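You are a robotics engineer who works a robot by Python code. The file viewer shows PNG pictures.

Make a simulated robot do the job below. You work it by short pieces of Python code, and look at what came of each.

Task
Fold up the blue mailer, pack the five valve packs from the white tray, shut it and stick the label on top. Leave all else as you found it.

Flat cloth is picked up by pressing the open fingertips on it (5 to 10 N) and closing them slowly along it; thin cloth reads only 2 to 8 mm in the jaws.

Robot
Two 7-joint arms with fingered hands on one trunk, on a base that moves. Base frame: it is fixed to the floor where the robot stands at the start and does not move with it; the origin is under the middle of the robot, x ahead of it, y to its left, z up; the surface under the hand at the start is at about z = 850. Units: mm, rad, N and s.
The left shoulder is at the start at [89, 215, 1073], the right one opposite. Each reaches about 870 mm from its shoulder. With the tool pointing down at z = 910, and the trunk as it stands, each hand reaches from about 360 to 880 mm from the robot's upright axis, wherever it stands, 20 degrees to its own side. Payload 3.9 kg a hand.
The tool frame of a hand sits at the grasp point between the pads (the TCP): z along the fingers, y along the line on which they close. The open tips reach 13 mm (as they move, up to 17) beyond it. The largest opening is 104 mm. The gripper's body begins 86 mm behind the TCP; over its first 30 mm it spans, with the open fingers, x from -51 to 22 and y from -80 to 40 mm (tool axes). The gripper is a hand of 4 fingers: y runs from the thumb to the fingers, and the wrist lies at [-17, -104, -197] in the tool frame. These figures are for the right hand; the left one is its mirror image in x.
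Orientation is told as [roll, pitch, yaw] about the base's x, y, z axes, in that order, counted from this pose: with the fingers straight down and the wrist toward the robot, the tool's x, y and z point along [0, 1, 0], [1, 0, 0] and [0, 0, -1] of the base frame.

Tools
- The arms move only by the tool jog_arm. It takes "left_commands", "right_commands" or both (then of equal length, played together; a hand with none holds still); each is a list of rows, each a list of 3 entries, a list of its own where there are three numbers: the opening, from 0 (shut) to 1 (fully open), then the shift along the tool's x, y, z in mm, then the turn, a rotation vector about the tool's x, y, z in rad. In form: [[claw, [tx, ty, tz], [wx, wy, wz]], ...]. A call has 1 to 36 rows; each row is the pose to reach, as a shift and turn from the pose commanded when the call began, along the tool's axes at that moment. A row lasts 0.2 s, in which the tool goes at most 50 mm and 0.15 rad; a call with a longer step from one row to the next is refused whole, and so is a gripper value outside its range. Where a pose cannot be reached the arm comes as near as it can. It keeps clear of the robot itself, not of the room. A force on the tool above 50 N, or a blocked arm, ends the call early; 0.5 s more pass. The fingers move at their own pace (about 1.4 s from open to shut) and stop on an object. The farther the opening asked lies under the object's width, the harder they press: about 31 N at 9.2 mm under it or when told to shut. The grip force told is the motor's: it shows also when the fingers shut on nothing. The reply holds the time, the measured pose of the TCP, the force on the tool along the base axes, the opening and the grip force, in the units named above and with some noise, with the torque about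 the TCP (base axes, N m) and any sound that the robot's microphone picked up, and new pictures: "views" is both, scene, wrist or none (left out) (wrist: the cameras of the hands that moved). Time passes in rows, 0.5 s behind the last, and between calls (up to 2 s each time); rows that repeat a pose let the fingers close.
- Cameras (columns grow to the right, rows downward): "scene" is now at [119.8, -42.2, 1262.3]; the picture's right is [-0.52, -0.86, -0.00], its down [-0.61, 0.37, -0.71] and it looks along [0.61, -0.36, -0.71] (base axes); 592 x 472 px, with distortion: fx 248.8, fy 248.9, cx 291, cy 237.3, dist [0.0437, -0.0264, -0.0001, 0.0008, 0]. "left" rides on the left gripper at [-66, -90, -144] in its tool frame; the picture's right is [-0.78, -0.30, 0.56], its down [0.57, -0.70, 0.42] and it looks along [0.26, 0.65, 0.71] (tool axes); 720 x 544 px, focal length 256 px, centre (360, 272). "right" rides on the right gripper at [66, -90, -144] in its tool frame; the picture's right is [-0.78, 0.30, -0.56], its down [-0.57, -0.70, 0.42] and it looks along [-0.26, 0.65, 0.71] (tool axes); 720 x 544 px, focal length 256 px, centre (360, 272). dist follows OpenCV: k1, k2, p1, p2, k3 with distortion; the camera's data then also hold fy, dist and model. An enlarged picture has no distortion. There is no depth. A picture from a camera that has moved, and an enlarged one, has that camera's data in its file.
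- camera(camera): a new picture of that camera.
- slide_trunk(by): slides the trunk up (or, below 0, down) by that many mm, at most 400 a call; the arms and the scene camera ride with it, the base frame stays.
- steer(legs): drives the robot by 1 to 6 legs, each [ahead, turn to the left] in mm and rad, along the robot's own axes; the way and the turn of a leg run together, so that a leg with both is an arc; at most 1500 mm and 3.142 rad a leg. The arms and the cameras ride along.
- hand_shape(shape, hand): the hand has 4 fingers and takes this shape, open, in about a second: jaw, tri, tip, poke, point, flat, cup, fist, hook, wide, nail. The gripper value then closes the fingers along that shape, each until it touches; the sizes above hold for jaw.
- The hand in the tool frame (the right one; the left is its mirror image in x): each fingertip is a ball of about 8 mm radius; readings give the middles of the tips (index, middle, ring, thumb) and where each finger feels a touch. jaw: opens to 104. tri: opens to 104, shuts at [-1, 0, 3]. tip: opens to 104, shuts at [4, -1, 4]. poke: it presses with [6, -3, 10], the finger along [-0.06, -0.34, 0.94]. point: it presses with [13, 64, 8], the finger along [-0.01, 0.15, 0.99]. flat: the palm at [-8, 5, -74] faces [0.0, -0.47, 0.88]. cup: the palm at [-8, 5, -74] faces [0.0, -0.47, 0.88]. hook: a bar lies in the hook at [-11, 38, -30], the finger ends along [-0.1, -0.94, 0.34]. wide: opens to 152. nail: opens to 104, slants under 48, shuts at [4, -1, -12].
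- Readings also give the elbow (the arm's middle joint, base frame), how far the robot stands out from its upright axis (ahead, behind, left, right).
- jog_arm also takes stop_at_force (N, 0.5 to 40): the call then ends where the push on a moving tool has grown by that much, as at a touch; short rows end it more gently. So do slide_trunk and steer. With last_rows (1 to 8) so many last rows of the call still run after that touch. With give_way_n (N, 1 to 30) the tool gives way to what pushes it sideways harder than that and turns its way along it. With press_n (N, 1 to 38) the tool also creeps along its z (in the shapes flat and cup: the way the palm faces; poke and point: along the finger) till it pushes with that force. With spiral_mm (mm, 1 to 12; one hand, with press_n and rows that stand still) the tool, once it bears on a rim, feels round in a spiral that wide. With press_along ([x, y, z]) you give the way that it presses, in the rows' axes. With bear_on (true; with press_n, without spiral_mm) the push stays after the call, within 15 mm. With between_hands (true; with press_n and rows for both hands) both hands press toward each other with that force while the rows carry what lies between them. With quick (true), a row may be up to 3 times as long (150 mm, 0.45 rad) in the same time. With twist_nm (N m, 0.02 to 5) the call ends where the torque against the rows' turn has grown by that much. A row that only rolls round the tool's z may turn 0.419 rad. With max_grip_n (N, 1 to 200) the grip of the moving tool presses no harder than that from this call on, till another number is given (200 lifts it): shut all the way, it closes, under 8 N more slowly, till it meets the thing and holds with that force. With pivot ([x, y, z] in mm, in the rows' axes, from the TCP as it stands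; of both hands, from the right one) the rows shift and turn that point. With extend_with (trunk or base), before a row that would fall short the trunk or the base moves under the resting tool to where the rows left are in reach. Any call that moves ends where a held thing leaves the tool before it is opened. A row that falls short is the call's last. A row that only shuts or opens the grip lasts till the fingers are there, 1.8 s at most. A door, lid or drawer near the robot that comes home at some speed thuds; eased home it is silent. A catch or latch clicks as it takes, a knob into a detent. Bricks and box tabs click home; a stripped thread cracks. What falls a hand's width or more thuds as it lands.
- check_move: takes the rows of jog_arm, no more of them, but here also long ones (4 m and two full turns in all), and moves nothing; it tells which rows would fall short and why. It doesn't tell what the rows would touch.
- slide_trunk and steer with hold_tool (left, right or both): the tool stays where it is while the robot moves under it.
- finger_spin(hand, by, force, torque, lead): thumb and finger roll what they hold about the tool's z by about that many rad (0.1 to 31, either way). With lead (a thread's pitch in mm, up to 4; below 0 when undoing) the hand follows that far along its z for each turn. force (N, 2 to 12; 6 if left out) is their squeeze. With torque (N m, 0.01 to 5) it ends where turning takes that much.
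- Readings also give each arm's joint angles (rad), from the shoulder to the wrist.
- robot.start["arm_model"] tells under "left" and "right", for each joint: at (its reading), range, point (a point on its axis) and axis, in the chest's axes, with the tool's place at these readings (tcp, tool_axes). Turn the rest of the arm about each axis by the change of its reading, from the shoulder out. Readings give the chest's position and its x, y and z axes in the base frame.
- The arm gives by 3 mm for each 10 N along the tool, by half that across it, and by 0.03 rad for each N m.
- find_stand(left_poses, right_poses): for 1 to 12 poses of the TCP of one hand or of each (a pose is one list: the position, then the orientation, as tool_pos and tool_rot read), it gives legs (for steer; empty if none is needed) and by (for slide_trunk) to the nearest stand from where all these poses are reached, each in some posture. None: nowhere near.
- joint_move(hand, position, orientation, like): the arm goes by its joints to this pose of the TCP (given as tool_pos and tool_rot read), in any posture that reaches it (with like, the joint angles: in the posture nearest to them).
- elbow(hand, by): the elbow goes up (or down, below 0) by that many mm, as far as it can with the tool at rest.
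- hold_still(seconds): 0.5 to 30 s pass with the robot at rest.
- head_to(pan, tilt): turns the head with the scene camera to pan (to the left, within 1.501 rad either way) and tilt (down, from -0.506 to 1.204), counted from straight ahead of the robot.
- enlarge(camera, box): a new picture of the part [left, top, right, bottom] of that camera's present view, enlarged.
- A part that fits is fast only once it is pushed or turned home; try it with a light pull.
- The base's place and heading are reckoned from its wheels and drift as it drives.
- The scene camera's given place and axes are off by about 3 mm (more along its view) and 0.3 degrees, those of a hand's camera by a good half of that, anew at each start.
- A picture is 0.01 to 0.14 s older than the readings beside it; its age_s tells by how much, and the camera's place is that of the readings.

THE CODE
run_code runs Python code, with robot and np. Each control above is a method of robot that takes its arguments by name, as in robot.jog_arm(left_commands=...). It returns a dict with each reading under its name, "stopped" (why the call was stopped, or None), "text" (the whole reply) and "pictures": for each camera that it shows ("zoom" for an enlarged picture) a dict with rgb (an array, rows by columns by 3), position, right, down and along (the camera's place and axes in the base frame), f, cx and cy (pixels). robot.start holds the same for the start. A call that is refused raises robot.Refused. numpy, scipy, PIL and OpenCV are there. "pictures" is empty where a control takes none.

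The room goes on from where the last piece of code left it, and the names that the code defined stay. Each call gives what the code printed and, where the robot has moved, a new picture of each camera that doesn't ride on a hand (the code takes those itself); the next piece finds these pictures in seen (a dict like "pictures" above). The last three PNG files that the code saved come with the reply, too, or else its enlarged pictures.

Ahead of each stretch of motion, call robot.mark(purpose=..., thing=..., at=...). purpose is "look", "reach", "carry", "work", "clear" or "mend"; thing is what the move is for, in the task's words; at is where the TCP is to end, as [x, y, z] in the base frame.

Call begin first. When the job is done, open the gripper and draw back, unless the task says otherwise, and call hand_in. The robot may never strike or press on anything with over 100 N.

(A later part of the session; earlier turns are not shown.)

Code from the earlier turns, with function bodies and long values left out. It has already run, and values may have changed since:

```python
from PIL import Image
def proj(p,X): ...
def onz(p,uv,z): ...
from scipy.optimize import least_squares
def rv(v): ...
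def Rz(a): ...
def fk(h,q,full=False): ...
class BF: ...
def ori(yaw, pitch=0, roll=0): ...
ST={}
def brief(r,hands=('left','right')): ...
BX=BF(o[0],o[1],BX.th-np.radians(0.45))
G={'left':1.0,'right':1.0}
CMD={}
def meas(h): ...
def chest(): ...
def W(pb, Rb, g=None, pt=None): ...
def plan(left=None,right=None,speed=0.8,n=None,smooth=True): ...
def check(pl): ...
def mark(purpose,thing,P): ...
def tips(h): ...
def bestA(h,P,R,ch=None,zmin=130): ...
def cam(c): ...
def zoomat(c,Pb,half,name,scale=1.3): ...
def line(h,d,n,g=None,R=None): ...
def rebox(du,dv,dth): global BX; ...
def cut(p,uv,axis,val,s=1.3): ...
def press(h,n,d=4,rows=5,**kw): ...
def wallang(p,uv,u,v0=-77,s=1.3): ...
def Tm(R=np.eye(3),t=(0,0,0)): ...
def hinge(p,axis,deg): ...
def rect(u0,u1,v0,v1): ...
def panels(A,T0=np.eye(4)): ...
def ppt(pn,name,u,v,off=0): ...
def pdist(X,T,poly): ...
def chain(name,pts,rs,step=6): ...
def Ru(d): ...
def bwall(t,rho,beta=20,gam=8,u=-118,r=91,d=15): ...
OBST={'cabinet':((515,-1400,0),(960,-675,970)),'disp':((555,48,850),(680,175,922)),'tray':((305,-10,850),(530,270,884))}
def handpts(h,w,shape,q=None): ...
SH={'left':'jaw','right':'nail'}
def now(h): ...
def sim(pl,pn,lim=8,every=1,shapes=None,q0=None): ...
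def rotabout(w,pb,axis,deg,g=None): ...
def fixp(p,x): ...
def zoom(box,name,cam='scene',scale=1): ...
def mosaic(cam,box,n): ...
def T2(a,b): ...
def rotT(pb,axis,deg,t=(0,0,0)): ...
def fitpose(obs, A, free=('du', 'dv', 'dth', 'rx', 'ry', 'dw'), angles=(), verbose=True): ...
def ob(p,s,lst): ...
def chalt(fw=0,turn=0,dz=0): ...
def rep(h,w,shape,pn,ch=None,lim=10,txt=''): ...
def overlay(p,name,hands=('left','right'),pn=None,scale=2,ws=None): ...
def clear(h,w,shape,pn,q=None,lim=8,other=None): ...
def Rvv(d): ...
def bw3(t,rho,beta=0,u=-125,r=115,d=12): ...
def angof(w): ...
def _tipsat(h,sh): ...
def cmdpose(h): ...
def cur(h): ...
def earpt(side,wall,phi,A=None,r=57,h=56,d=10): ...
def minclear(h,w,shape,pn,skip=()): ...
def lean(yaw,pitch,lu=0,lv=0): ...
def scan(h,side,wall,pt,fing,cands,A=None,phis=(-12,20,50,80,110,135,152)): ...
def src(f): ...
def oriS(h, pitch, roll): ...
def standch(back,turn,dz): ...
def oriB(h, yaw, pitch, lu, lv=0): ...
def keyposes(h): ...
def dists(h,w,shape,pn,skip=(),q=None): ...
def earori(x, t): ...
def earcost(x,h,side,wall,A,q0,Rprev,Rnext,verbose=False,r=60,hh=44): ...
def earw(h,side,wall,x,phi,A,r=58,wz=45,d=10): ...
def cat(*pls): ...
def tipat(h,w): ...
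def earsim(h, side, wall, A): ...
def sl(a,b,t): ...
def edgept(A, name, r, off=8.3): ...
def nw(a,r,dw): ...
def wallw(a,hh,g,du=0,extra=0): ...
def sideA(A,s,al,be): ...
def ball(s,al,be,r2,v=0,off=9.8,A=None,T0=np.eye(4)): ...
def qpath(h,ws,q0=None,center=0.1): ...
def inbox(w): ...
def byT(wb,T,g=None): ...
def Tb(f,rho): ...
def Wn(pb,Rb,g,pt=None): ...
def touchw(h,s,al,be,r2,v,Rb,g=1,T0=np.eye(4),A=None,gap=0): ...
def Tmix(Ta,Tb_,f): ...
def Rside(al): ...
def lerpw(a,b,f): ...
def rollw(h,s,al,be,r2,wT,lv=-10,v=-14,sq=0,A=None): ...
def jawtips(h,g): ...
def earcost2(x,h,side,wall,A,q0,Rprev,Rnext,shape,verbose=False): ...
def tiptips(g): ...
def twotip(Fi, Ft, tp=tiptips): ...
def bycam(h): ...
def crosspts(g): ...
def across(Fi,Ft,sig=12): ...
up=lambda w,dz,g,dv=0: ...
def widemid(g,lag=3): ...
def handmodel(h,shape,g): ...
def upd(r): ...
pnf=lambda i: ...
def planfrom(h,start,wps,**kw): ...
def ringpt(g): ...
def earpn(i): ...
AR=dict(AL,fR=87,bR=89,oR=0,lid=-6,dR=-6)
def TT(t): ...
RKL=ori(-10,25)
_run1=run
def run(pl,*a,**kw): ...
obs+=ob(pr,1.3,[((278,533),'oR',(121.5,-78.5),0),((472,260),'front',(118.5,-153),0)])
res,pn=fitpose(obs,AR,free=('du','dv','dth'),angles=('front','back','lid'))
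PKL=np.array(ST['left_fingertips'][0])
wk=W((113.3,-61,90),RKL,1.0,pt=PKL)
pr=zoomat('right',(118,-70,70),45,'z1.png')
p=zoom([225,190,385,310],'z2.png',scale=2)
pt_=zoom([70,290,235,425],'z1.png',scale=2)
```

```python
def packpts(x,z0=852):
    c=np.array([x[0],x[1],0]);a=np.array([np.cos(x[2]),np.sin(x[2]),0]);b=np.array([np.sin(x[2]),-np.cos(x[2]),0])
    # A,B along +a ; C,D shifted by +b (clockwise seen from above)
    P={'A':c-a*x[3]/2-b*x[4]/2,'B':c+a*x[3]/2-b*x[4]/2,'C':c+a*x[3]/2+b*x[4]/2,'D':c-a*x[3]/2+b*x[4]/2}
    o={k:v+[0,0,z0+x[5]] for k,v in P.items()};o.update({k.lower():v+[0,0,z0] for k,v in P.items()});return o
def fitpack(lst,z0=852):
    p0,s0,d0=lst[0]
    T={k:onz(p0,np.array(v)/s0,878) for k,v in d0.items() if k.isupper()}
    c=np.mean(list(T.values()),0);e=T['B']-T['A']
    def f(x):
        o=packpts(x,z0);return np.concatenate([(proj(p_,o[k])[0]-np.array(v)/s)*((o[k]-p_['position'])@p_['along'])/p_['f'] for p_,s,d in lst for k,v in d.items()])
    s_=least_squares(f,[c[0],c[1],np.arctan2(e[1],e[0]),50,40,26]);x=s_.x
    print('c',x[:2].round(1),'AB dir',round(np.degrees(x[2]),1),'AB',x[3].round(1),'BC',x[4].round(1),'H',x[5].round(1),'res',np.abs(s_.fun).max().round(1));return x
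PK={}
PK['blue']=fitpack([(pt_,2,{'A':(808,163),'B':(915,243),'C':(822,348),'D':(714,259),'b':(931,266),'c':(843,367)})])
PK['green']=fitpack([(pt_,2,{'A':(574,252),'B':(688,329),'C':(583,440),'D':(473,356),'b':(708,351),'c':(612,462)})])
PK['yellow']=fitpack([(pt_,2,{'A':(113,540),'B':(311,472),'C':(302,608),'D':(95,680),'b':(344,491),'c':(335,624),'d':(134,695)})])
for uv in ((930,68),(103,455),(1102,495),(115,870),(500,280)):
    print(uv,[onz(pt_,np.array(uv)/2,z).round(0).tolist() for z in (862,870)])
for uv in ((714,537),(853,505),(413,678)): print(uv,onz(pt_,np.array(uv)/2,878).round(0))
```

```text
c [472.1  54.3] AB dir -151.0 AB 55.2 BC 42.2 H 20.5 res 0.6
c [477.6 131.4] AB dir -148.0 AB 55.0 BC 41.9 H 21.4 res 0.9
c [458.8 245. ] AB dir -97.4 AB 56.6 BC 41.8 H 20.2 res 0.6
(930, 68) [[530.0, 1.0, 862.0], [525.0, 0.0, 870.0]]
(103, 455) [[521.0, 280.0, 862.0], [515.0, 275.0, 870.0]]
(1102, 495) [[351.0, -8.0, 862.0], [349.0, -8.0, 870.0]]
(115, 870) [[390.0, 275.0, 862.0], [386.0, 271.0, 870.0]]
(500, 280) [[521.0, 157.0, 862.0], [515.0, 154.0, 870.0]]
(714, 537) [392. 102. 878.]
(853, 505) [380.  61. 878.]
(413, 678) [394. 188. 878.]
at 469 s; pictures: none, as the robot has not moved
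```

```python
def Rbase(yaw,pitch=0,roll=0): return BX.R(ori(yaw-np.degrees(BX.th),pitch,roll))
print(np.degrees(BX.th),chest()[0])
q=np.array(ST['left_joint angles']);print('shoulder',(chest()[0]+chest()[1]@fk('left',q,True)[2][1]).round(0))
cand={'blue':((472,54),-61),'green':((478,131),-58),'yellow':((459,245),-7),'orange':((357,88),-106),'red':((362,192),-60)}
poses={k:(np.array([*v[0],866.]),Rbase(v[1])) for k,v in cand.items()}
for k,(u,v,y) in {'BR':(54,18,-90),'FR':(54,-35,-90),'BM':(-14,18,-90),'FM':(-14,-35,-90),'L':(-62,0,0)}.items():
    w=W((u,v,17),ori(y,0));poses[k]=w[:2]
for back,dz in((0,0),(0,100),(0,160),(0,215),(60,160),(60,215)):
    ch=standch(back,0,dz);out=[]
    for k,(P,R) in poses.items():
        b=bestA('left',P,R,ch,zmin=100)
        out.append(f"{k}:{'--' if b is None else '%.2f/q4 %.2f'%(b[0],b[1][3])}")
    print(back,dz,' '.join(out))
```

```text
-28.61999999999999 [  17.5   -2.9 1262.2]
shoulder [ 189.  158. 1263.]
0 0 blue:0.24/q4 2.27 green:0.23/q4 2.22 yellow:0.22/q4 2.29 orange:-- red:-- BR:0.97/q4 1.36 FR:0.90/q4 1.62 BM:1.07/q4 1.45 FM:0.82/q4 1.69 L:0.69/q4 1.82
0 100 blue:0.55/q4 1.97 green:0.65/q4 1.87 yellow:0.51/q4 1.99 orange:0.28/q4 2.23 red:0.15/q4 2.27 BR:0.76/q4 1.01 FR:0.93/q4 1.36 BM:0.93/q4 1.13 FM:1.07/q4 1.44 L:0.94/q4 1.58
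0 160 blue:0.76/q4 1.75 green:0.75/q4 1.76 yellow:0.60/q4 1.78 orange:0.48/q4 2.04 red:0.32/q4 1.94 BR:0.47/q4 0.51 FR:0.78/q4 1.09 BM:0.72/q4 0.76 FM:0.94/q4 1.20 L:0.97/q4 1.36
0 215 blue:0.99/q4 1.52 green:0.92/q4 1.56 yellow:0.69/q4 1.55 orange:0.67/q4 1.85 red:0.46/q4 1.77 BR:-- FR:0.53/q4 0.66 BM:-- FM:0.74/q4 0.85 L:0.87/q4 1.11
60 160 blue:0.85/q4 1.67 green:0.88/q4 1.63 yellow:0.77/q4 1.74 orange:0.59/q4 1.93 red:0.55/q4 1.87 BR:-- FR:-- BM:-- FM:0.65/q4 0.68 L:0.89/q4 1.13
60 215 blue:1.08/q4 1.44 green:1.01/q4 1.50 yellow:0.87/q4 1.51 orange:0.79/q4 1.72 red:0.67/q4 1.69 BR:-- FR:-- BM:-- FM:-- L:0.71/q4 0.79
at 469 s; pictures: none, as the robot has not moved
```

```python
cl=(*cur('left'),1.0);cr=(*cur('right'),0.0)
print(inbox(cl)[0],inbox(cr)[0])
mark('clear','mailer',meas('left')[0]+np.array([0,0,130]))
r=run({'left':[up(cl,7,1.0),up(cl,14,1.0),up(cl,20,1.0)],'right':[up(cr,0,0.0),up(cr,0,0.15),up(cr,2,0.28)]},max_grip_n=20)
r=upd(robot.slide_trunk(by=120));brief(r);CMD['left']=CMD['right']=None
r=upd(robot.hand_shape(shape='tri',hand='left'));CMD['left']=None;G['left']=1.0;SH['left']='jaw'
print(ST['left_fingertips'])
p=zoom([215,160,395,305],'z2.png',scale=2)
pl_=cam('left');Image.fromarray(pl_['rgb']).resize((1080,816)).save('l.png')
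```

```text
[106.00668466 -57.93517695  70.64216225] [121.47062614   2.70764818  44.85577997]
t 470.1 stopped: None
  > left joints allow a turn about the tool's z of: [3.142, -0.524]
  > right joints allow a turn about the tool's z of: [1.222, -2.443]
  left box [107.1 -58.8  91. ] F [ 0.   0.  -0.3] open 0.0 grip 0.2 q [ 0.27  0.22 -1.08  1.85 -0.6  -1.21  1.12]
  right box [119.4   3.5  45.6] F [ 0.9 -0.1  0.5] open 26.6 grip 0.1 q [ 0.73  0.87 -0.87  1.69  1.61 -1.04 -0.97]
t 472.2 stopped: None
  left box [107.3 -56.6 210.4] F [-0.3 -0.1 -0.2] open 0.0 grip 0.1 q [ 0.27  0.22 -1.08  1.85 -0.6  -1.21  1.13]
  right box [119.1   3.4 164. ] F [-0.1  0.4 -0.8] open 29.3 grip 0.2 q [ 0.73  0.87 -0.87  1.68  1.61 -1.03 -0.97]
[[-11.6, 57.2, 2.8], [10.8, 37.8, 6.4], [30.1, -6.9, -52.8], [-0.4, -55.5, 1.6]]
at 473 s; pictures: scene, z2.png, l.png
```

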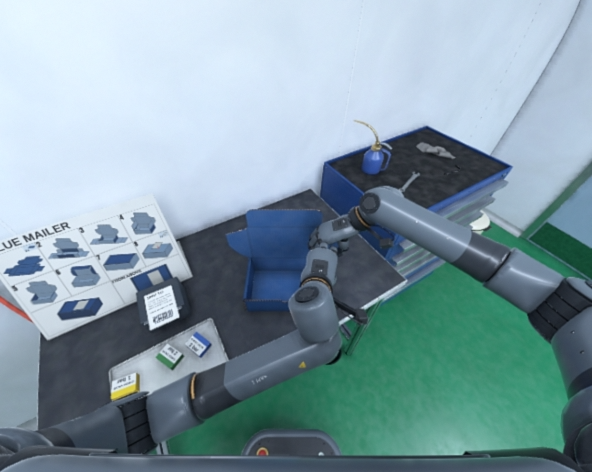

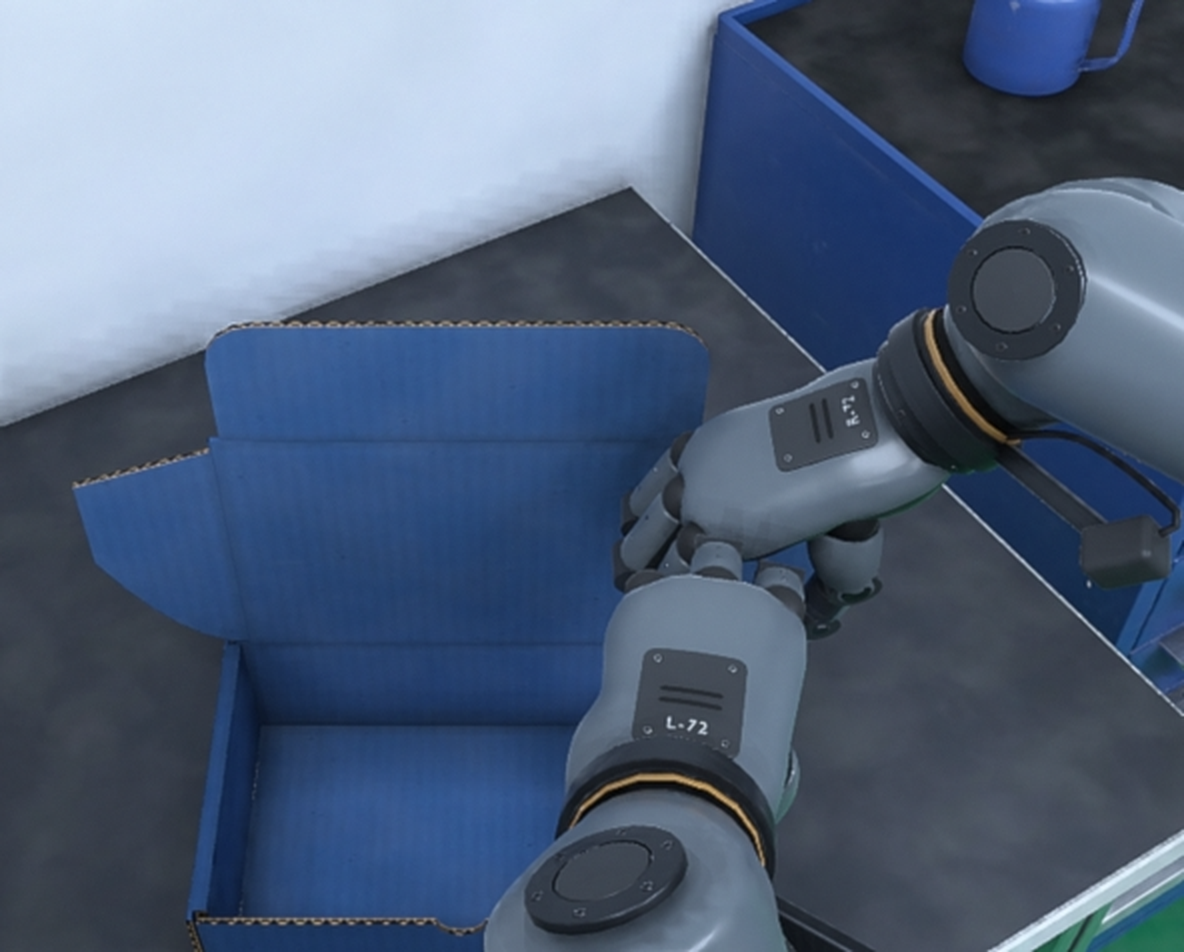

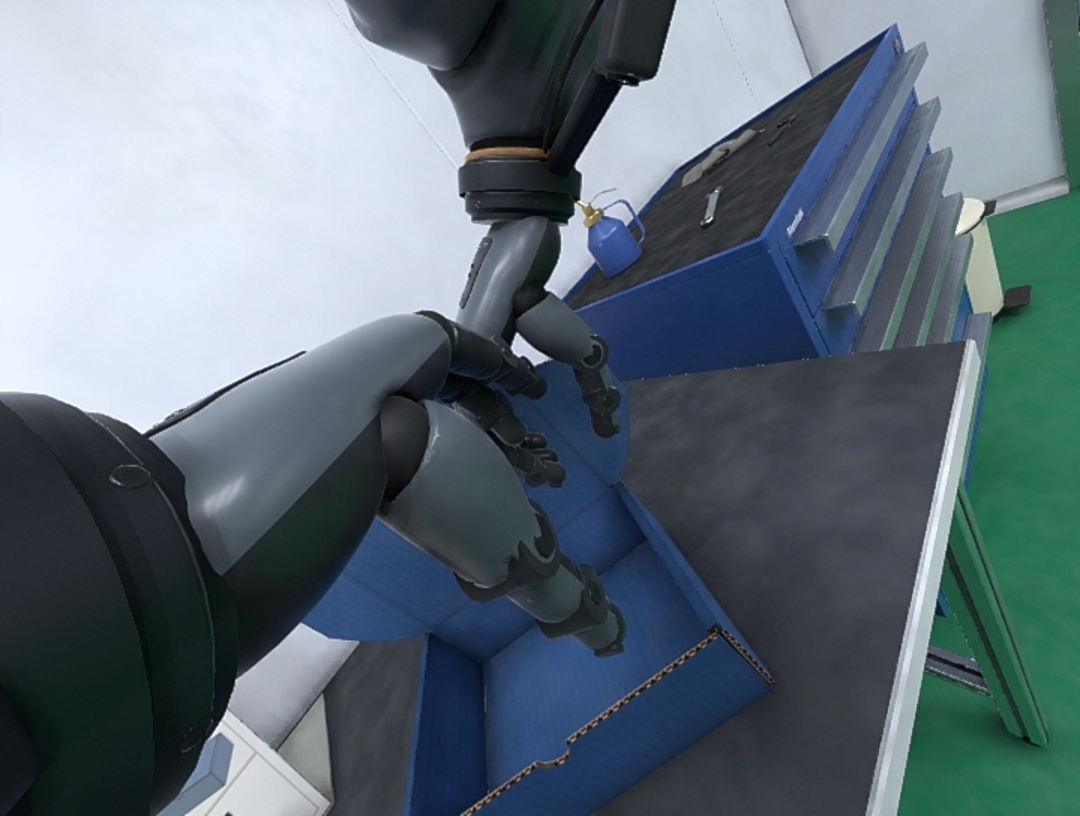

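```python
print([l for l in r['text'].split('\n') if 'touch' in l or 'force' in l or 'opening' in l])
print(tips('left').round(0),tips('right').round(0))
AR.update(sR=88,iR=92,sL=88,iL=92);pnC=panels(AR)
def packw(x,z,g,yaw=None,off=0.0):
    # TCP over the pack; closing line across the 42 mm width
    a=np.degrees(x[2]);c=[(a+90+180*k+360)%360-360*(((a+90+180*k+360)%360)>60) for k in(0,1)]
    y=min(c,key=lambda t:abs(t-(yaw if yaw is not None else -60)))
    R=Rbase(y);return (np.array([x[0],x[1],z])-R[:,0]*off,R,g)
wb=packw(PK['blue'],945,0.7);print(wb[0],np.degrees(np.arctan2(wb[1][1,1],wb[1][0,1])))
cl=(*cur('left'),1.0);cr=(*cur('right'),0.28)
l1=(cl[0]+BX.M@np.array([-25,-45,-8]),cl[1],0.9)
l2=(np.array([440,-70,1010.]),sl(cl[1],wb[1],0.65),0.75)
r1=W((265,-30,200),inbox(cr)[1],0.28)
pL=plan(left=[l1,l2,wb]);n=len(pL['left'])
pR=plan(right=[r1],n=n-3)
pl={'left':pL['left'],'right':[cr]*3+pR['right']}
sim(pl,pnC,lim=8);check(pl)
```

```text
['left_force: [-15.4, 11.6, -5.7]', 'left_opening: 80.6', 'left_finger_force: 0.0', 'left_touch: [-, [12.6, 59.0, -17.4], -, -]', 'right_force: [14.8, -11.5, 7.0]', 'right_opening: 29.3', 'right_finger_force: 0.0', 'right_touch: [[18.3, 27.1, -71.2], -, -, -]']
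[[ 128.  -12.  229.]
 [ 104.  -24.  218.]
 [  73.  -86.  252.]
 [ 100. -111.  182.]] [[100.   0. 168.]
 [100.  20. 169.]
 [ 98.  40. 174.]
 [145.  11. 166.]]
[472.11745339  54.30838425 945.        ] -61.008487360233396
0 l hand/ring:-20 hand/middle1:-17 hand/middle0:-15 hand/middle2:-11 hand/index1:-9 hand/index2:-8 hand/index0:-4  
0 r hand/index2:-20 hand/palm:-17 hand/middle2:-9 hand/index1:3 hand/middle1:6  
1 l hand/middle0:-1 hand/ring:1 hand/middle1:3  
1 r hand/index2:-1 hand/palm:8  
12 l   [-0.15  1.52 -0.84  2.22  0.13 -0.34  0.91]
12 r   [ 0.46  1.13 -0.53  1.79  1.79 -1.22 -1.2 ]
rows [13, 13]
every row is in reach
left fingertips at the last pose, as now bent (base frame): [[489.0, -2.0, 942.0], [503.0, 20.0, 937.0], [494.0, 75.0, 997.0], [442.0, 107.0, 943.0]]
right fingertips at the last pose, as now bent (base frame): [[366.0, -443.0, 1046.0], [384.0, -452.0, 1048.0], [402.0, -460.0, 1054.0], [354.0, -488.0, 1046.0]]
at 473 s; pictures: scene
```

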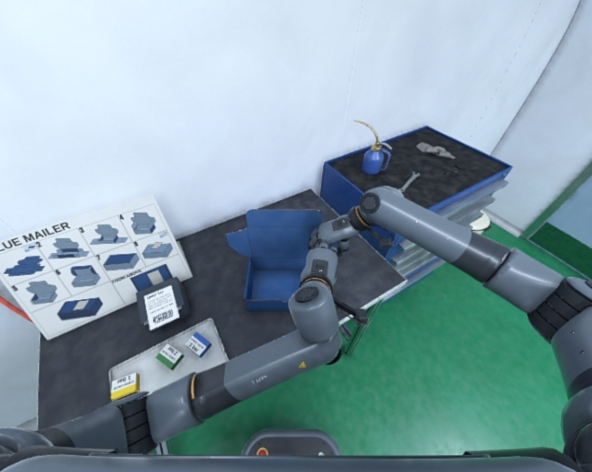

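```python
wb=packw(PK['blue'],918,0.68)
l0=(cl[0]+BX.M@np.array([-4,-38,-4]),cl[1],0.9)
l2=(np.array([440,-60,1000.]),sl(cl[1],wb[1],0.65),0.75)
pL=plan(left=[l0,l2,wb]);n=len(pL['left'])
pR=plan(right=[r1],n=n-3)
pl={'left':pL['left'],'right':[cr]*3+pR['right']}
sim(pl,pnC,lim=8)
mark('reach','blue valve pack',packw(PK['blue'],866,0)[0])
r=run(pl)
print(ST['left_fingertips'])
pl_=cam('left');Image.fromarray(pl_['rgb']).resize((1080,816)).save('l.png')
pt_=zoom([95,305,240,425],'z1.png',scale=2)
p=zoom([215,195,375,325],'z2.png',scale=2)
```

```text
0 l hand/ring:-24 hand/middle1:-15 hand/middle0:-14 hand/middle2:-11 hand/index1:-8 hand/index2:-7 hand/index0:-3  
0 r hand/index2:-24 hand/palm:-15 hand/middle2:-9 hand/index1:2 hand/middle1:6  
1 l hand/ring:-2 hand/middle0:6  
1 r hand/index2:-2  
13 l   [-0.13  1.44 -0.89  2.14  0.08 -0.32  0.91]
13 r   [ 0.46  1.13 -0.52  1.79  1.79 -1.22 -1.2 ]
t 476.7 stopped: None
  > left joints allow a turn about the tool's z of: [0.349, -2.618]
  > right joints allow a turn about the tool's z of: [3.491, -2.443]
  left box [-245.1 -185.6   65.9] F [-0.3  0.2  0.3] open 70.5 grip 0.0 q [-0.18  1.42 -0.84  2.15  0.12 -0.34  0.85]
  right box [264.3 -30.5 198.3] F [-0.  -0.1 -0.4] open 29.3 grip 0.0 q [ 0.53  1.2  -0.64  1.78  1.87 -1.14 -1.22]
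[[-11.2, 41.6, 4.7], [10.3, 42.1, 4.0], [31.4, -6.7, -54.3], [0.1, -43.9, 3.4]]
at 477 s; pictures: scene, l.png, z1.png, z2.png
```

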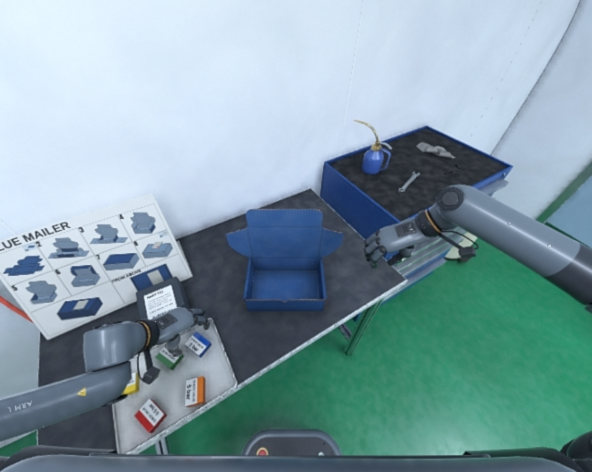

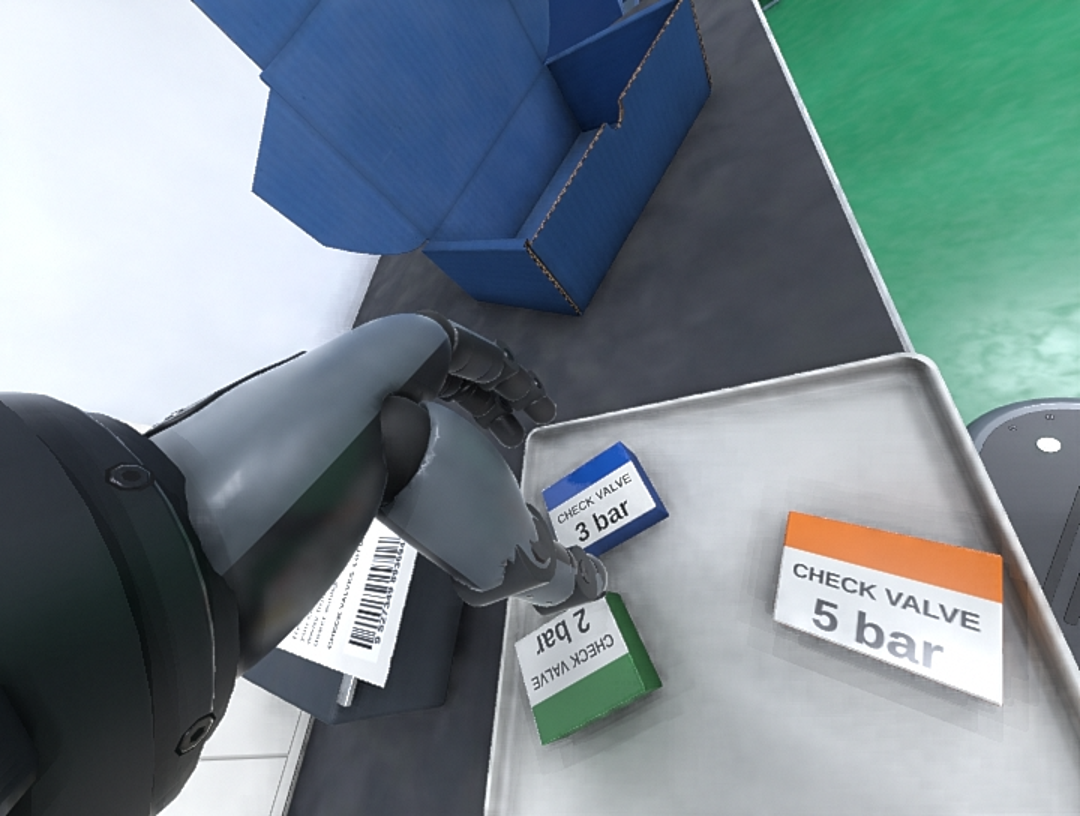

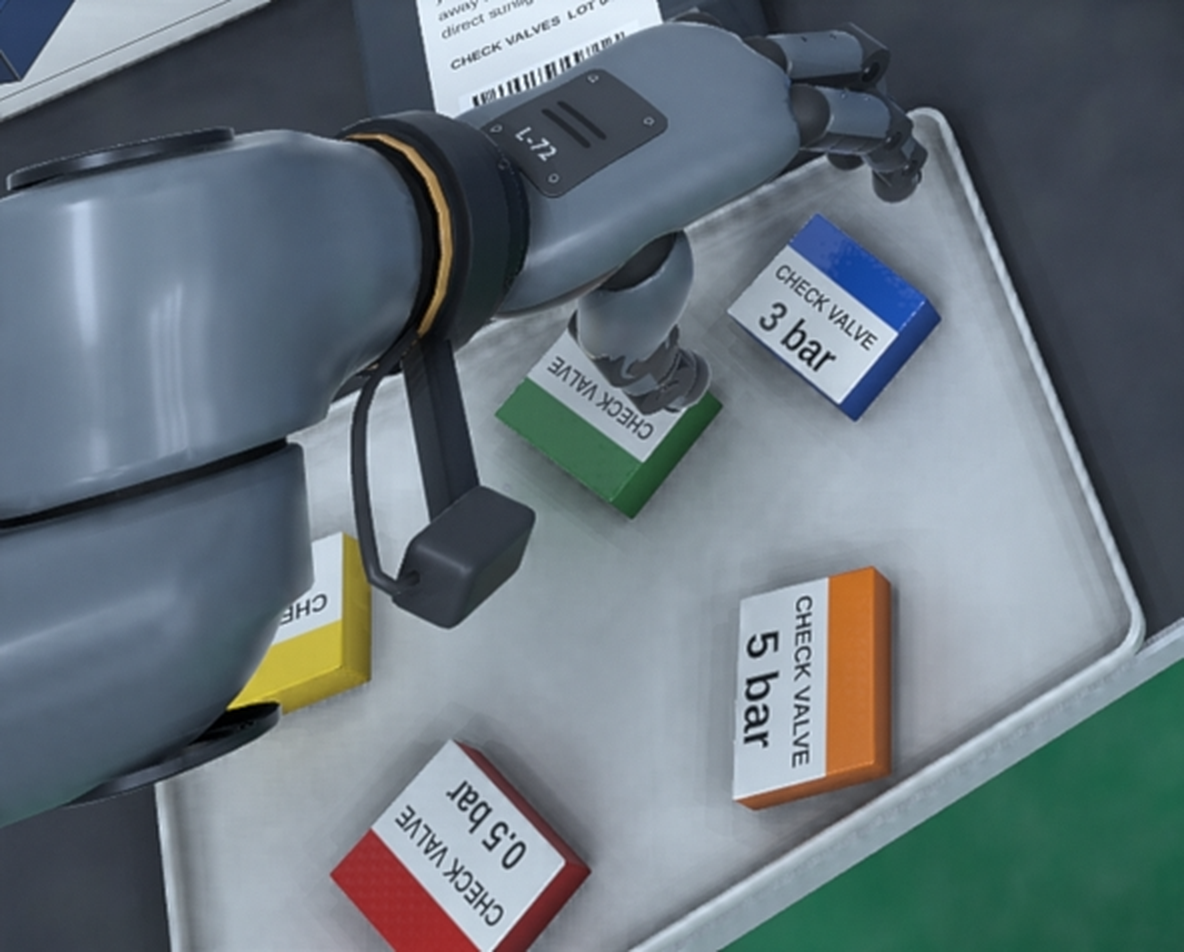

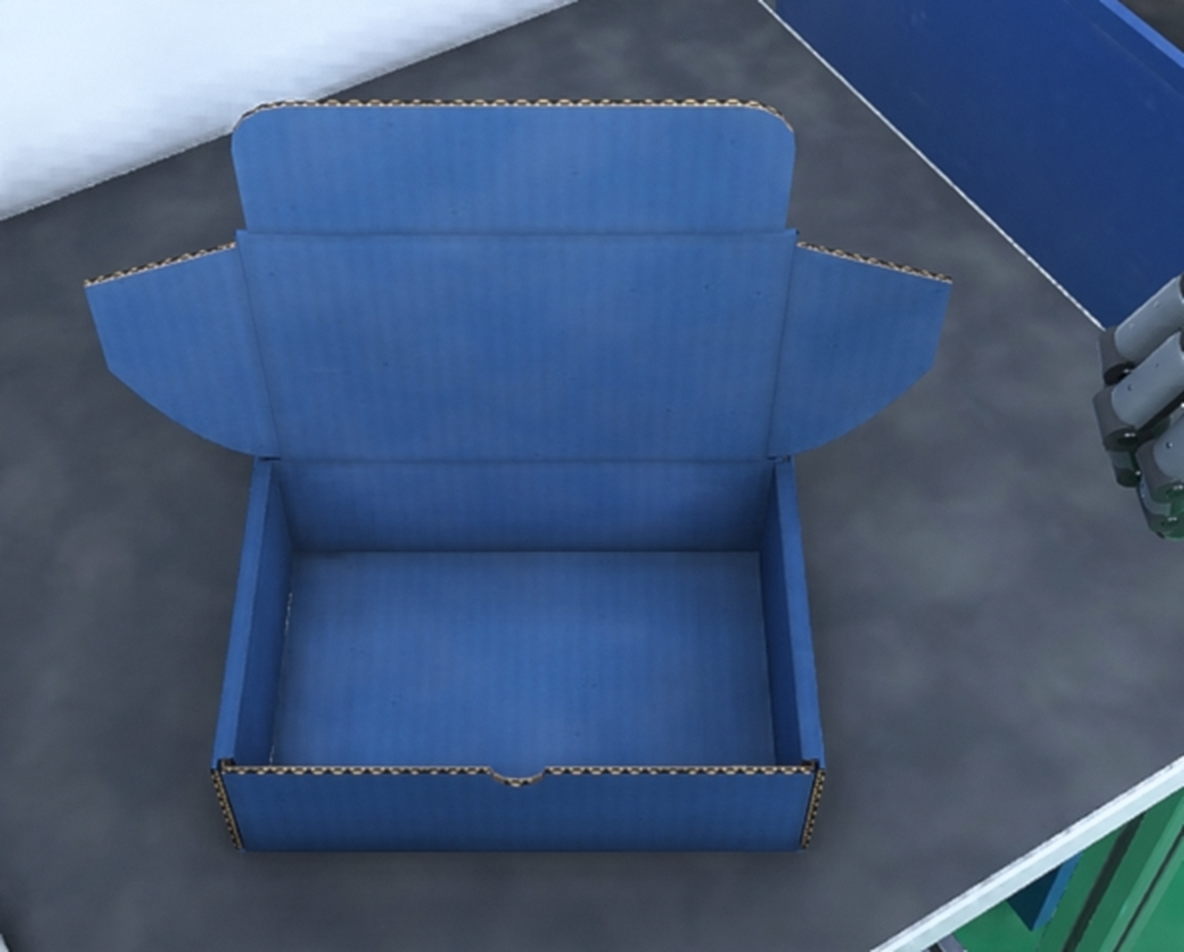

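```python
obs=ob(p,2,[((222,769),'front',(-118.5,-153),0),((492,769),'front',(-10.5,-153),0),((545,769),'front',(10.5,-153),0),((814,768),'front',(118.5,-153),0),((240,850),'oL',(-121.5,-78.5),0),((803,850),'oR',(121.5,-78.5),0),
 ((292,551),'base',(-113.7,75.5),1.5),((759,551),'base',(113.7,75.5),1.5),((798,230),'lid',(110.5,304),0),((236,230),'lid',(-110.5,304),0),((951,281),'dR',(176,274),0),((85,285),'dL',(-176,274),0),((279,459),'lid',(-110.5,153),1.25),((767,459),'lid',(110.5,153),1.25)])
obs+=ob(pl_,1.5,[((580,315),'oL',(-121.5,-78.5),0),((529,244),'front',(-118.5,-153),0),((253,190),'dL',(-176,274),0),((710,90),'oR',(121.5,-78.5),0)])
res,pn=fitpose(obs,AR,free=('du','dv','dth'),angles=('front','back','lid','dL','dR'))
rebox(res['du'],res['dv'],res['dth'])
for k_ in ('front','back','lid','dL','dR'): AR[k_]=float(res[k_])
pnC=panels(AR)
sb={'A':(819,214),'B':(928,298),'C':(838,403),'D':(728,313),'b':(940,319),'c':(854,420)}
lb={'A':(542,492),'B':(620,442),'C':(659,505),'c':(669,517),'b':(636,456)}
fitpack([(pt_,2,sb)])
PK['blue']=fitpack([(pt_,2,sb),(pl_,1.5,lb)])
lg={'A':(514,642),'B':(605,593),'C':(644,692),'D':(542,743),'b':(618,597),'c':(663,685)}
PK['green']=fitpack([(pl_,1.5,lg)])
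so={'A':(739,601),'B':(873,566),'C':(872,765),'D':(733,799),'b':(890,585),'c':(890,773),'d':(754,809)}
lo={'A':(773,618),'B':(789,512),'C':(1001,556),'D':(1003,704)}
fitpack([(pt_,2,so)])
PK['orange']=fitpack([(pt_,2,so),(pl_,1.5,lo)])
pr_=zoom([115,385,185,445],'z1.png',scale=2)
```

```text
{'du': 1.0, 'dv': -1.43, 'dth': 0.36, 'front': 87.83, 'back': 91.06, 'lid': -0.44, 'dL': 2.13, 'dR': 0.69} res [ 0.6  0.1  0.3 -0.2  0.1 -0.2  0.3 -0.1  0.8 -0.2  0.3 -0.8  0.9 -0.7
  0.6 -1.2 -0.4 -0.3  0.3  0.3  0.1 -0.   0.1  0.6  1.4  0.4 -0.4 -0.2
  1.   2.5  0.7  2.3 -2.   0.4  2.3  1.8]
BX [ 515.55310363 -248.77454411  850.        ] -28.25999999999999
c [471.4  54. ] AB dir -151.6 AB 55.0 BC 41.9 H 20.0 res 0.4
c [468.9  52.2] AB dir -151.0 AB 54.2 BC 41.5 H 26.0 res 2.7
c [477.  127.9] AB dir -149.1 AB 56.6 BC 41.3 H 20.1 res 1.0
c [359.9  89.9] AB dir -105.3 AB 41.7 BC 55.2 H 21.4 res 0.7
c [359.2  87.9] AB dir -105.4 AB 40.6 BC 54.8 H 26.6 res 3.1
at 477 s; pictures: z1.png
```

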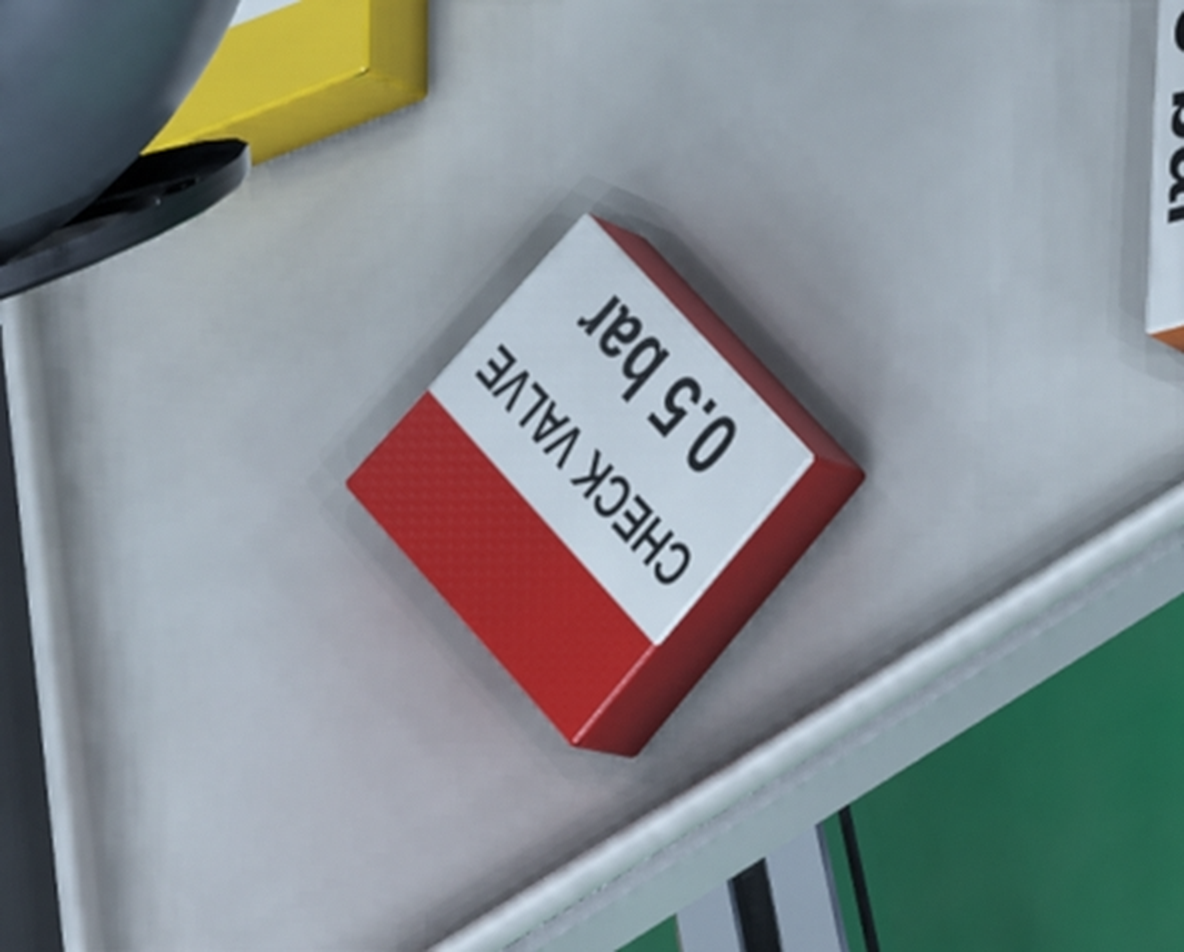

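```python
for z0 in (852,855,858,861):
    print(z0);fitpack([(pt_,2,sb),(pl_,1.5,lb)],z0);fitpack([(pt_,2,so),(pl_,1.5,lo)],z0)
sr={'A':(590,212),'B':(813,457),'C':(574,742),'D':(346,482),'a':(644,238),'b':(866,475),'c':(636,757)}
print(bycam('left')[0],meas('left')[0],cur('left')[0])
```

```text
852
c [468.9  52.2] AB dir -151.0 AB 54.2 BC 41.5 H 26.0 res 2.7
c [359.2  87.9] AB dir -105.4 AB 40.6 BC 54.8 H 26.6 res 3.1
855
c [468.2  52.3] AB dir -151.1 AB 54.2 BC 41.3 H 24.2 res 2.0
c [358.9  87.7] AB dir -105.4 AB 40.6 BC 54.7 H 24.0 res 2.9
858
c [467.4  52.3] AB dir -151.3 AB 54.2 BC 41.0 H 22.5 res 1.5
c [358.7  87.5] AB dir -105.4 AB 40.6 BC 54.6 H 21.3 res 2.8
861
c [466.7  52.4] AB dir -151.5 AB 54.3 BC 40.8 H 20.7 res 1.3
c [358.5  87.3] AB dir -105.4 AB 40.6 BC 54.6 H 18.7 res 2.6
[473.33100603  55.02671805 917.20546432] [471.8  55.5 915.9] [472.11745339  54.30838425 918.        ]
at 477 s; pictures: none, as the robot has not moved
```

```python
Z0=857
PK['blue']=fitpack([(pt_,2,sb)],Z0);PK['orange']=fitpack([(pt_,2,so)],Z0);PK['red']=fitpack([(pr_,2,sr)],Z0)
PK['green']=np.array([475.0,129.0,np.radians(-148.5),55,42,21]);PK['yellow']=np.array([455.5,243.5,np.radians(-97.4),55,42,21])
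o=PK['orange'].copy();PK['orange']=np.array([o[0],o[1],o[2]+np.pi/2,o[4],o[3],o[5]])
_hm3=handmodel
def handmodel(h,shape,g):
    if shape!='tri': return _hm3(h,shape,g)
    nm,p,r=_hm3(h,'jaw',g);n2,p2,r2=_hm3(h,'tip',g)
    k=np.array([a[:4]!='ring' for a in nm]);k2=np.array([a[:4]=='ring' for a in n2])
    p=p.copy();m=-1 if h=='left' else 1
    for i,a in enumerate(nm):
        if a[:5]=='index': p[i,0]=m*11.5
    return [a for a,t in zip(nm,k) if t]+[a for a,t in zip(n2,k2) if t],np.vstack([p[k],p2[k2]]),np.r_[r[k],r2[k2]]
SH['left']='tri'
OBST['label']=((536,68,918),(660,153,926))
ZG=873.5
def graspw(name,roll,z=ZG,g=0.54):
    w=packw(PK[name],z,g,yaw=-60 if name!='yellow' else -10);R=w[1]@rv([0,np.radians(roll),0])
    return (w[0]+w[1]@np.array([0,0,4.])-R@np.array([0,0,4.]),R,g)
def placew(u,v,yaw,roll,w=20.5,g=0.25): return W((u,v,w-4),ori(yaw,0,roll),g,pt=(0,0,4))
def packgap(w,skip,inbox_=()):
    nm,X,r=handpts('left',w,'tri');out={}
    for k,x in PK.items():
        if k in skip: continue
        d=X-np.array([x[0],x[1],(Z0 if k not in inbox_ else 853)+10.5]);Rk=Rz(x[2]);d=np.abs(d@Rk)-np.array([27.5,21,10.5])
        dd=np.linalg.norm(np.maximum(d,0),axis=1)-r
        if dd.min()<12: out[k]=(round(float(dd.min()),1),str(nm[dd.argmin()]))
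    return out
PLACE={'blue':(53,26,-90,8),'orange':(53,-32,-90,0),'green':(-14,26,-90,8),'red':(-14,-32,-90,0),'yellow':(-70,0,0,0)}
for k,(u,v,y,ro) in PLACE.items():
    w=graspw(k,ro);b=bestA('left',w[0],w[1],zmin=100);d=dists('left',w,'tri',{},q=b[1])
    print(k,'grasp',w[0].round(0),b[1].round(2),packgap(w,[]),{a:(round(x[0]),str(x[1])) for a,x in d.items() if x[0]<25 and a!='tray'})
    w=placew(u,v,y,ro,g=0.5);b=bestA('left',w[0],w[1],zmin=100)
    print('   place',b[1].round(2),clear('left',w,'tri',pnC,b[1],10))
```

```text
c [469.1  53.3] AB dir -151.6 AB 54.6 BC 41.6 H 19.9 res 0.4
c [358.4  88.9] AB dir -105.3 AB 41.4 BC 54.8 H 21.2 res 0.7
c [360.1 194.4] AB dir -152.7 AB 55.1 BC 41.4 H 21.3 res 0.3
blue grasp [469.  53. 873.] [ 0.24  1.41 -1.38  1.97 -0.55 -0.4   1.52] {'blue': (6.1, 'thumb0'), 'green': (7.1, 'thumb0')} {'label': (25, 'ring1')}
   place [ 1.05  0.42 -1.51  1.14  1.74 -0.53 -0.96] base/index0:4 base/thumb0:7 table/index0:7 iR/index2:7 base/middle0:7 iR/middle2:7 iR/index1:8
orange grasp [358.  89. 874.] [-0.64  0.7  -0.18  2.21  1.1  -1.09 -1.22] {'orange': (6.1, 'thumb0')} {}
   place [ 1.01  0.5  -1.5   1.31  1.69 -0.59 -0.82] base/index0:6 base/middle0:6 base/thumb0:7 iR/middle2:7 iR/index2:7 iR/middle1:8 iR/index1:8
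green grasp [475. 129. 873.] [-0.06  1.52 -1.09  1.88 -0.98 -0.23  1.95] {'blue': (-3.5, 'index0'), 'green': (6.1, 'thumb0')} {'label': (6, 'ring1')}
   place [ 1.    0.58 -1.46  1.24  1.79 -0.56 -1.08] base/index0:4 base/thumb0:7 table/index0:7 base/middle0:7 dL/wrist:9 dL/fore:10 table/thumb0:10
red grasp [360. 194. 874.] [-0.99  0.4   0.12  2.24  1.03 -0.85 -1.01] {'red': (6.1, 'thumb0')} {}
   place [ 0.96  0.66 -1.47  1.4   1.76 -0.62 -0.95] base/index0:6 base/middle0:6 base/thumb0:7 table/index0:9 table/middle0:9 table/thumb0:10
yellow grasp [456. 244. 874.] [-0.44  1.61 -0.93  1.96 -0.72 -0.63  2.47] {'yellow': (6.1, 'thumb0')} {}
   place [ 0.47  0.6  -1.16  1.55  0.04 -0.98  1.34] iL/ring:-2 sL/ring:-0 bL/ring:2 oL/ring:5 base/index0:6 base/middle0:6 base/thumb0:7
at 477 s; pictures: none, as the robot has not moved
```

```python
OFF={'blue':7,'green':8,'orange':0,'red':0,'yellow':10}
def graspw(name,z=ZG,g=0.54):
    roll=PLACE[name][3]
    w=packw(PK[name],z,g,yaw=-60 if name!='yellow' else -10,off=OFF[name]);R=w[1]@rv([0,np.radians(roll),0])
    return (w[0]+w[1]@np.array([0,0,4.])-R@np.array([0,0,4.]),R,g)
def placew(name,w=20.5,g=0.25):
    u,v,yaw,roll=PLACE[name];c=np.array([u,v,w-4.])-ori(yaw,0)[:,0]*OFF[name]
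    return W(c,ori(yaw,0,roll),g,pt=(0,0,4))
PLACE['blue']=(53,31,-90,8);PLACE['green']=(-14,31,-90,8);PLACE['orange']=(53,-28,-90,0);PLACE['red']=(-14,-28,-90,0)
wg=graspw('blue')
mark('reach','blue valve pack',wg[0])
r=run(plan(left=[up(wg,18,0.56),wg],n=5),quiet=True)
print(np.round(ST['left_force'],1),ST.get('left_opening'),np.round(meas('left')[0]-wg[0],1))
r=run(line('left',(0,0,0),1,g=0.25),max_grip_n=12)
def carry(name):
    c=(*cur('left'),0.25);wp=placew(name);pb=inbox(wp)
    a=(c[0]+np.array([-4,0,40]),c[1],0.25)
    mid=W((-130,-95,118),sl(inbox(c)[1],pb[1],0.55),0.25)
    b=W((pb[0][0],min(pb[0][1],0),100),pb[1],0.25)
    d=W(pb[0]+np.array([0,0,22]),pb[1],0.25)
    return plan(left=[a,mid,b,d,wp])
def simcarry(pl,name):
    sim(pl,pnC,lim=5)
    wg=graspw(name);x=PK[name];o=packpts(x,Z0);Xt=(np.array(list(o.values()))-wg[0])@wg[1]
    worst={}
    for i,w in enumerate(pl['left']):
        X=BX.inv(w[0]+Xt@w[1].T);Xs=np.array([X[a]*(1-f)+X[b]*f for a in range(8) for b in range(a) for f in(0,.25,.5,.75,1)])
        for k,(T,poly) in pnC.items():
            if k!='base':
                dd=pdist(Xs,T,poly).min()
                if dd<worst.get(k,(12,))[0]: worst[k]=(round(float(dd),1),i)
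    print('pack',worst)
plc=carry('blue');simcarry(plc,'blue');check(plc)
pl_=cam('left');Image.fromarray(pl_['rgb']).resize((1080,816)).save('l.png')
```

```text
[-0.3 -0.3 -0.1] 55.3 [-2.7  0.9 -1.2]
t 479.5 stopped: None
  > left joints allow a turn about the tool's z of: [1.047, -2.269]
  left box [-237.3 -190.8   22.3] F [0.3 0.1 0.3] open 35.4 grip 12.6 q [-0.24  1.2  -0.84  2.04 -0.13 -0.45  0.8 ]
     left_mean force [-0.04, -0.05, 0.4]
     left_touch [[-9.0, 18.7, 4.1], [11.4, 19.9, 3.5], None, [0.4, -22.9, 2.9]]
  right box [262.9 -30.4 198. ] F [-0.9 -0.4 -0.6] open 29.3 grip 0.1 q [ 0.53  1.2  -0.64  1.78  1.87 -1.14 -1.22]
     right_mean force [0.06, 0.01, -0.03]
0 l tray/thumb0:-19 tray/index0:-18 tray/middle0:-18 tray/index1:-5 tray/middle1:-2 tray/thumb1:2  
1 l tray/index0:4  
15 l base/index0:4  [ 0.86  0.38 -1.21  1.15  1.43 -0.7  -0.95]
pack {}
rows [16]
every row is in reach
left fingertips at the last pose, as now bent (base frame): [[492.0, -324.0, 864.0], [509.0, -334.0, 867.0], [533.0, -310.0, 932.0], [524.0, -282.0, 867.0]]
at 480 s; pictures: scene, l.png
```

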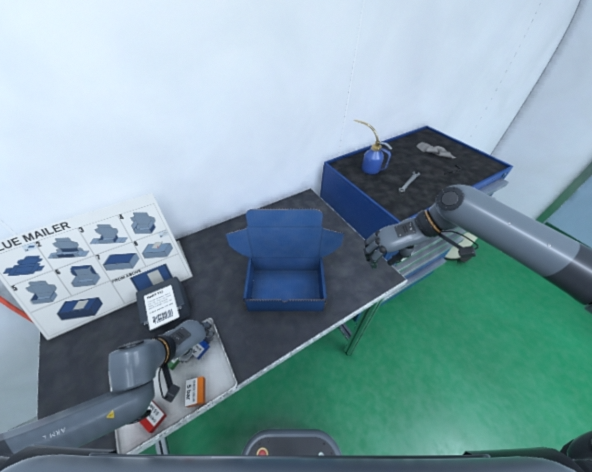

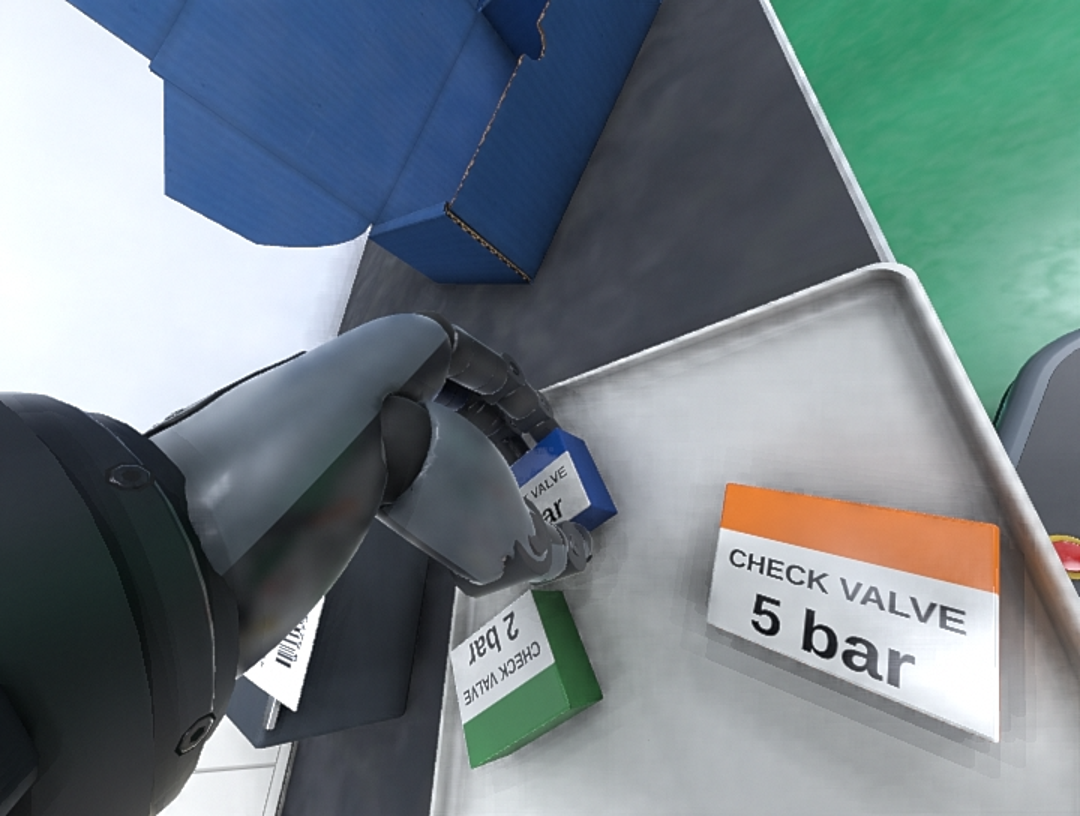

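```python
mark('carry','blue valve pack',plc['left'][-1][0])
r=run(plc)
p=zoom([215,195,375,325],'z2.png',scale=2)
pl_=cam('left');Image.fromarray(pl_['rgb']).resize((1080,816)).save('l.png')
```

```text
t 483.2 stopped: None
  > left joints allow a turn about the tool's z of: [0.524, -0.175]
  left box [52.  21.2 21.7] F [-0.9 -0.   2.9] open 34.3 grip 12.6 q [ 0.96  0.42 -1.39  1.16  1.58 -0.6  -0.92]
     left_touch [[-8.8, 18.7, 4.5], [10.8, 18.3, 4.8], None, [-0.8, -22.5, 3.4]]
  right box [263.6 -30.6 198.7] F [ 0.3 -0.8  0.1] open 29.3 grip 0.1 q [ 0.53  1.2  -0.64  1.78  1.87 -1.14 -1.22]
at 483 s; pictures: scene, z2.png, l.png
```

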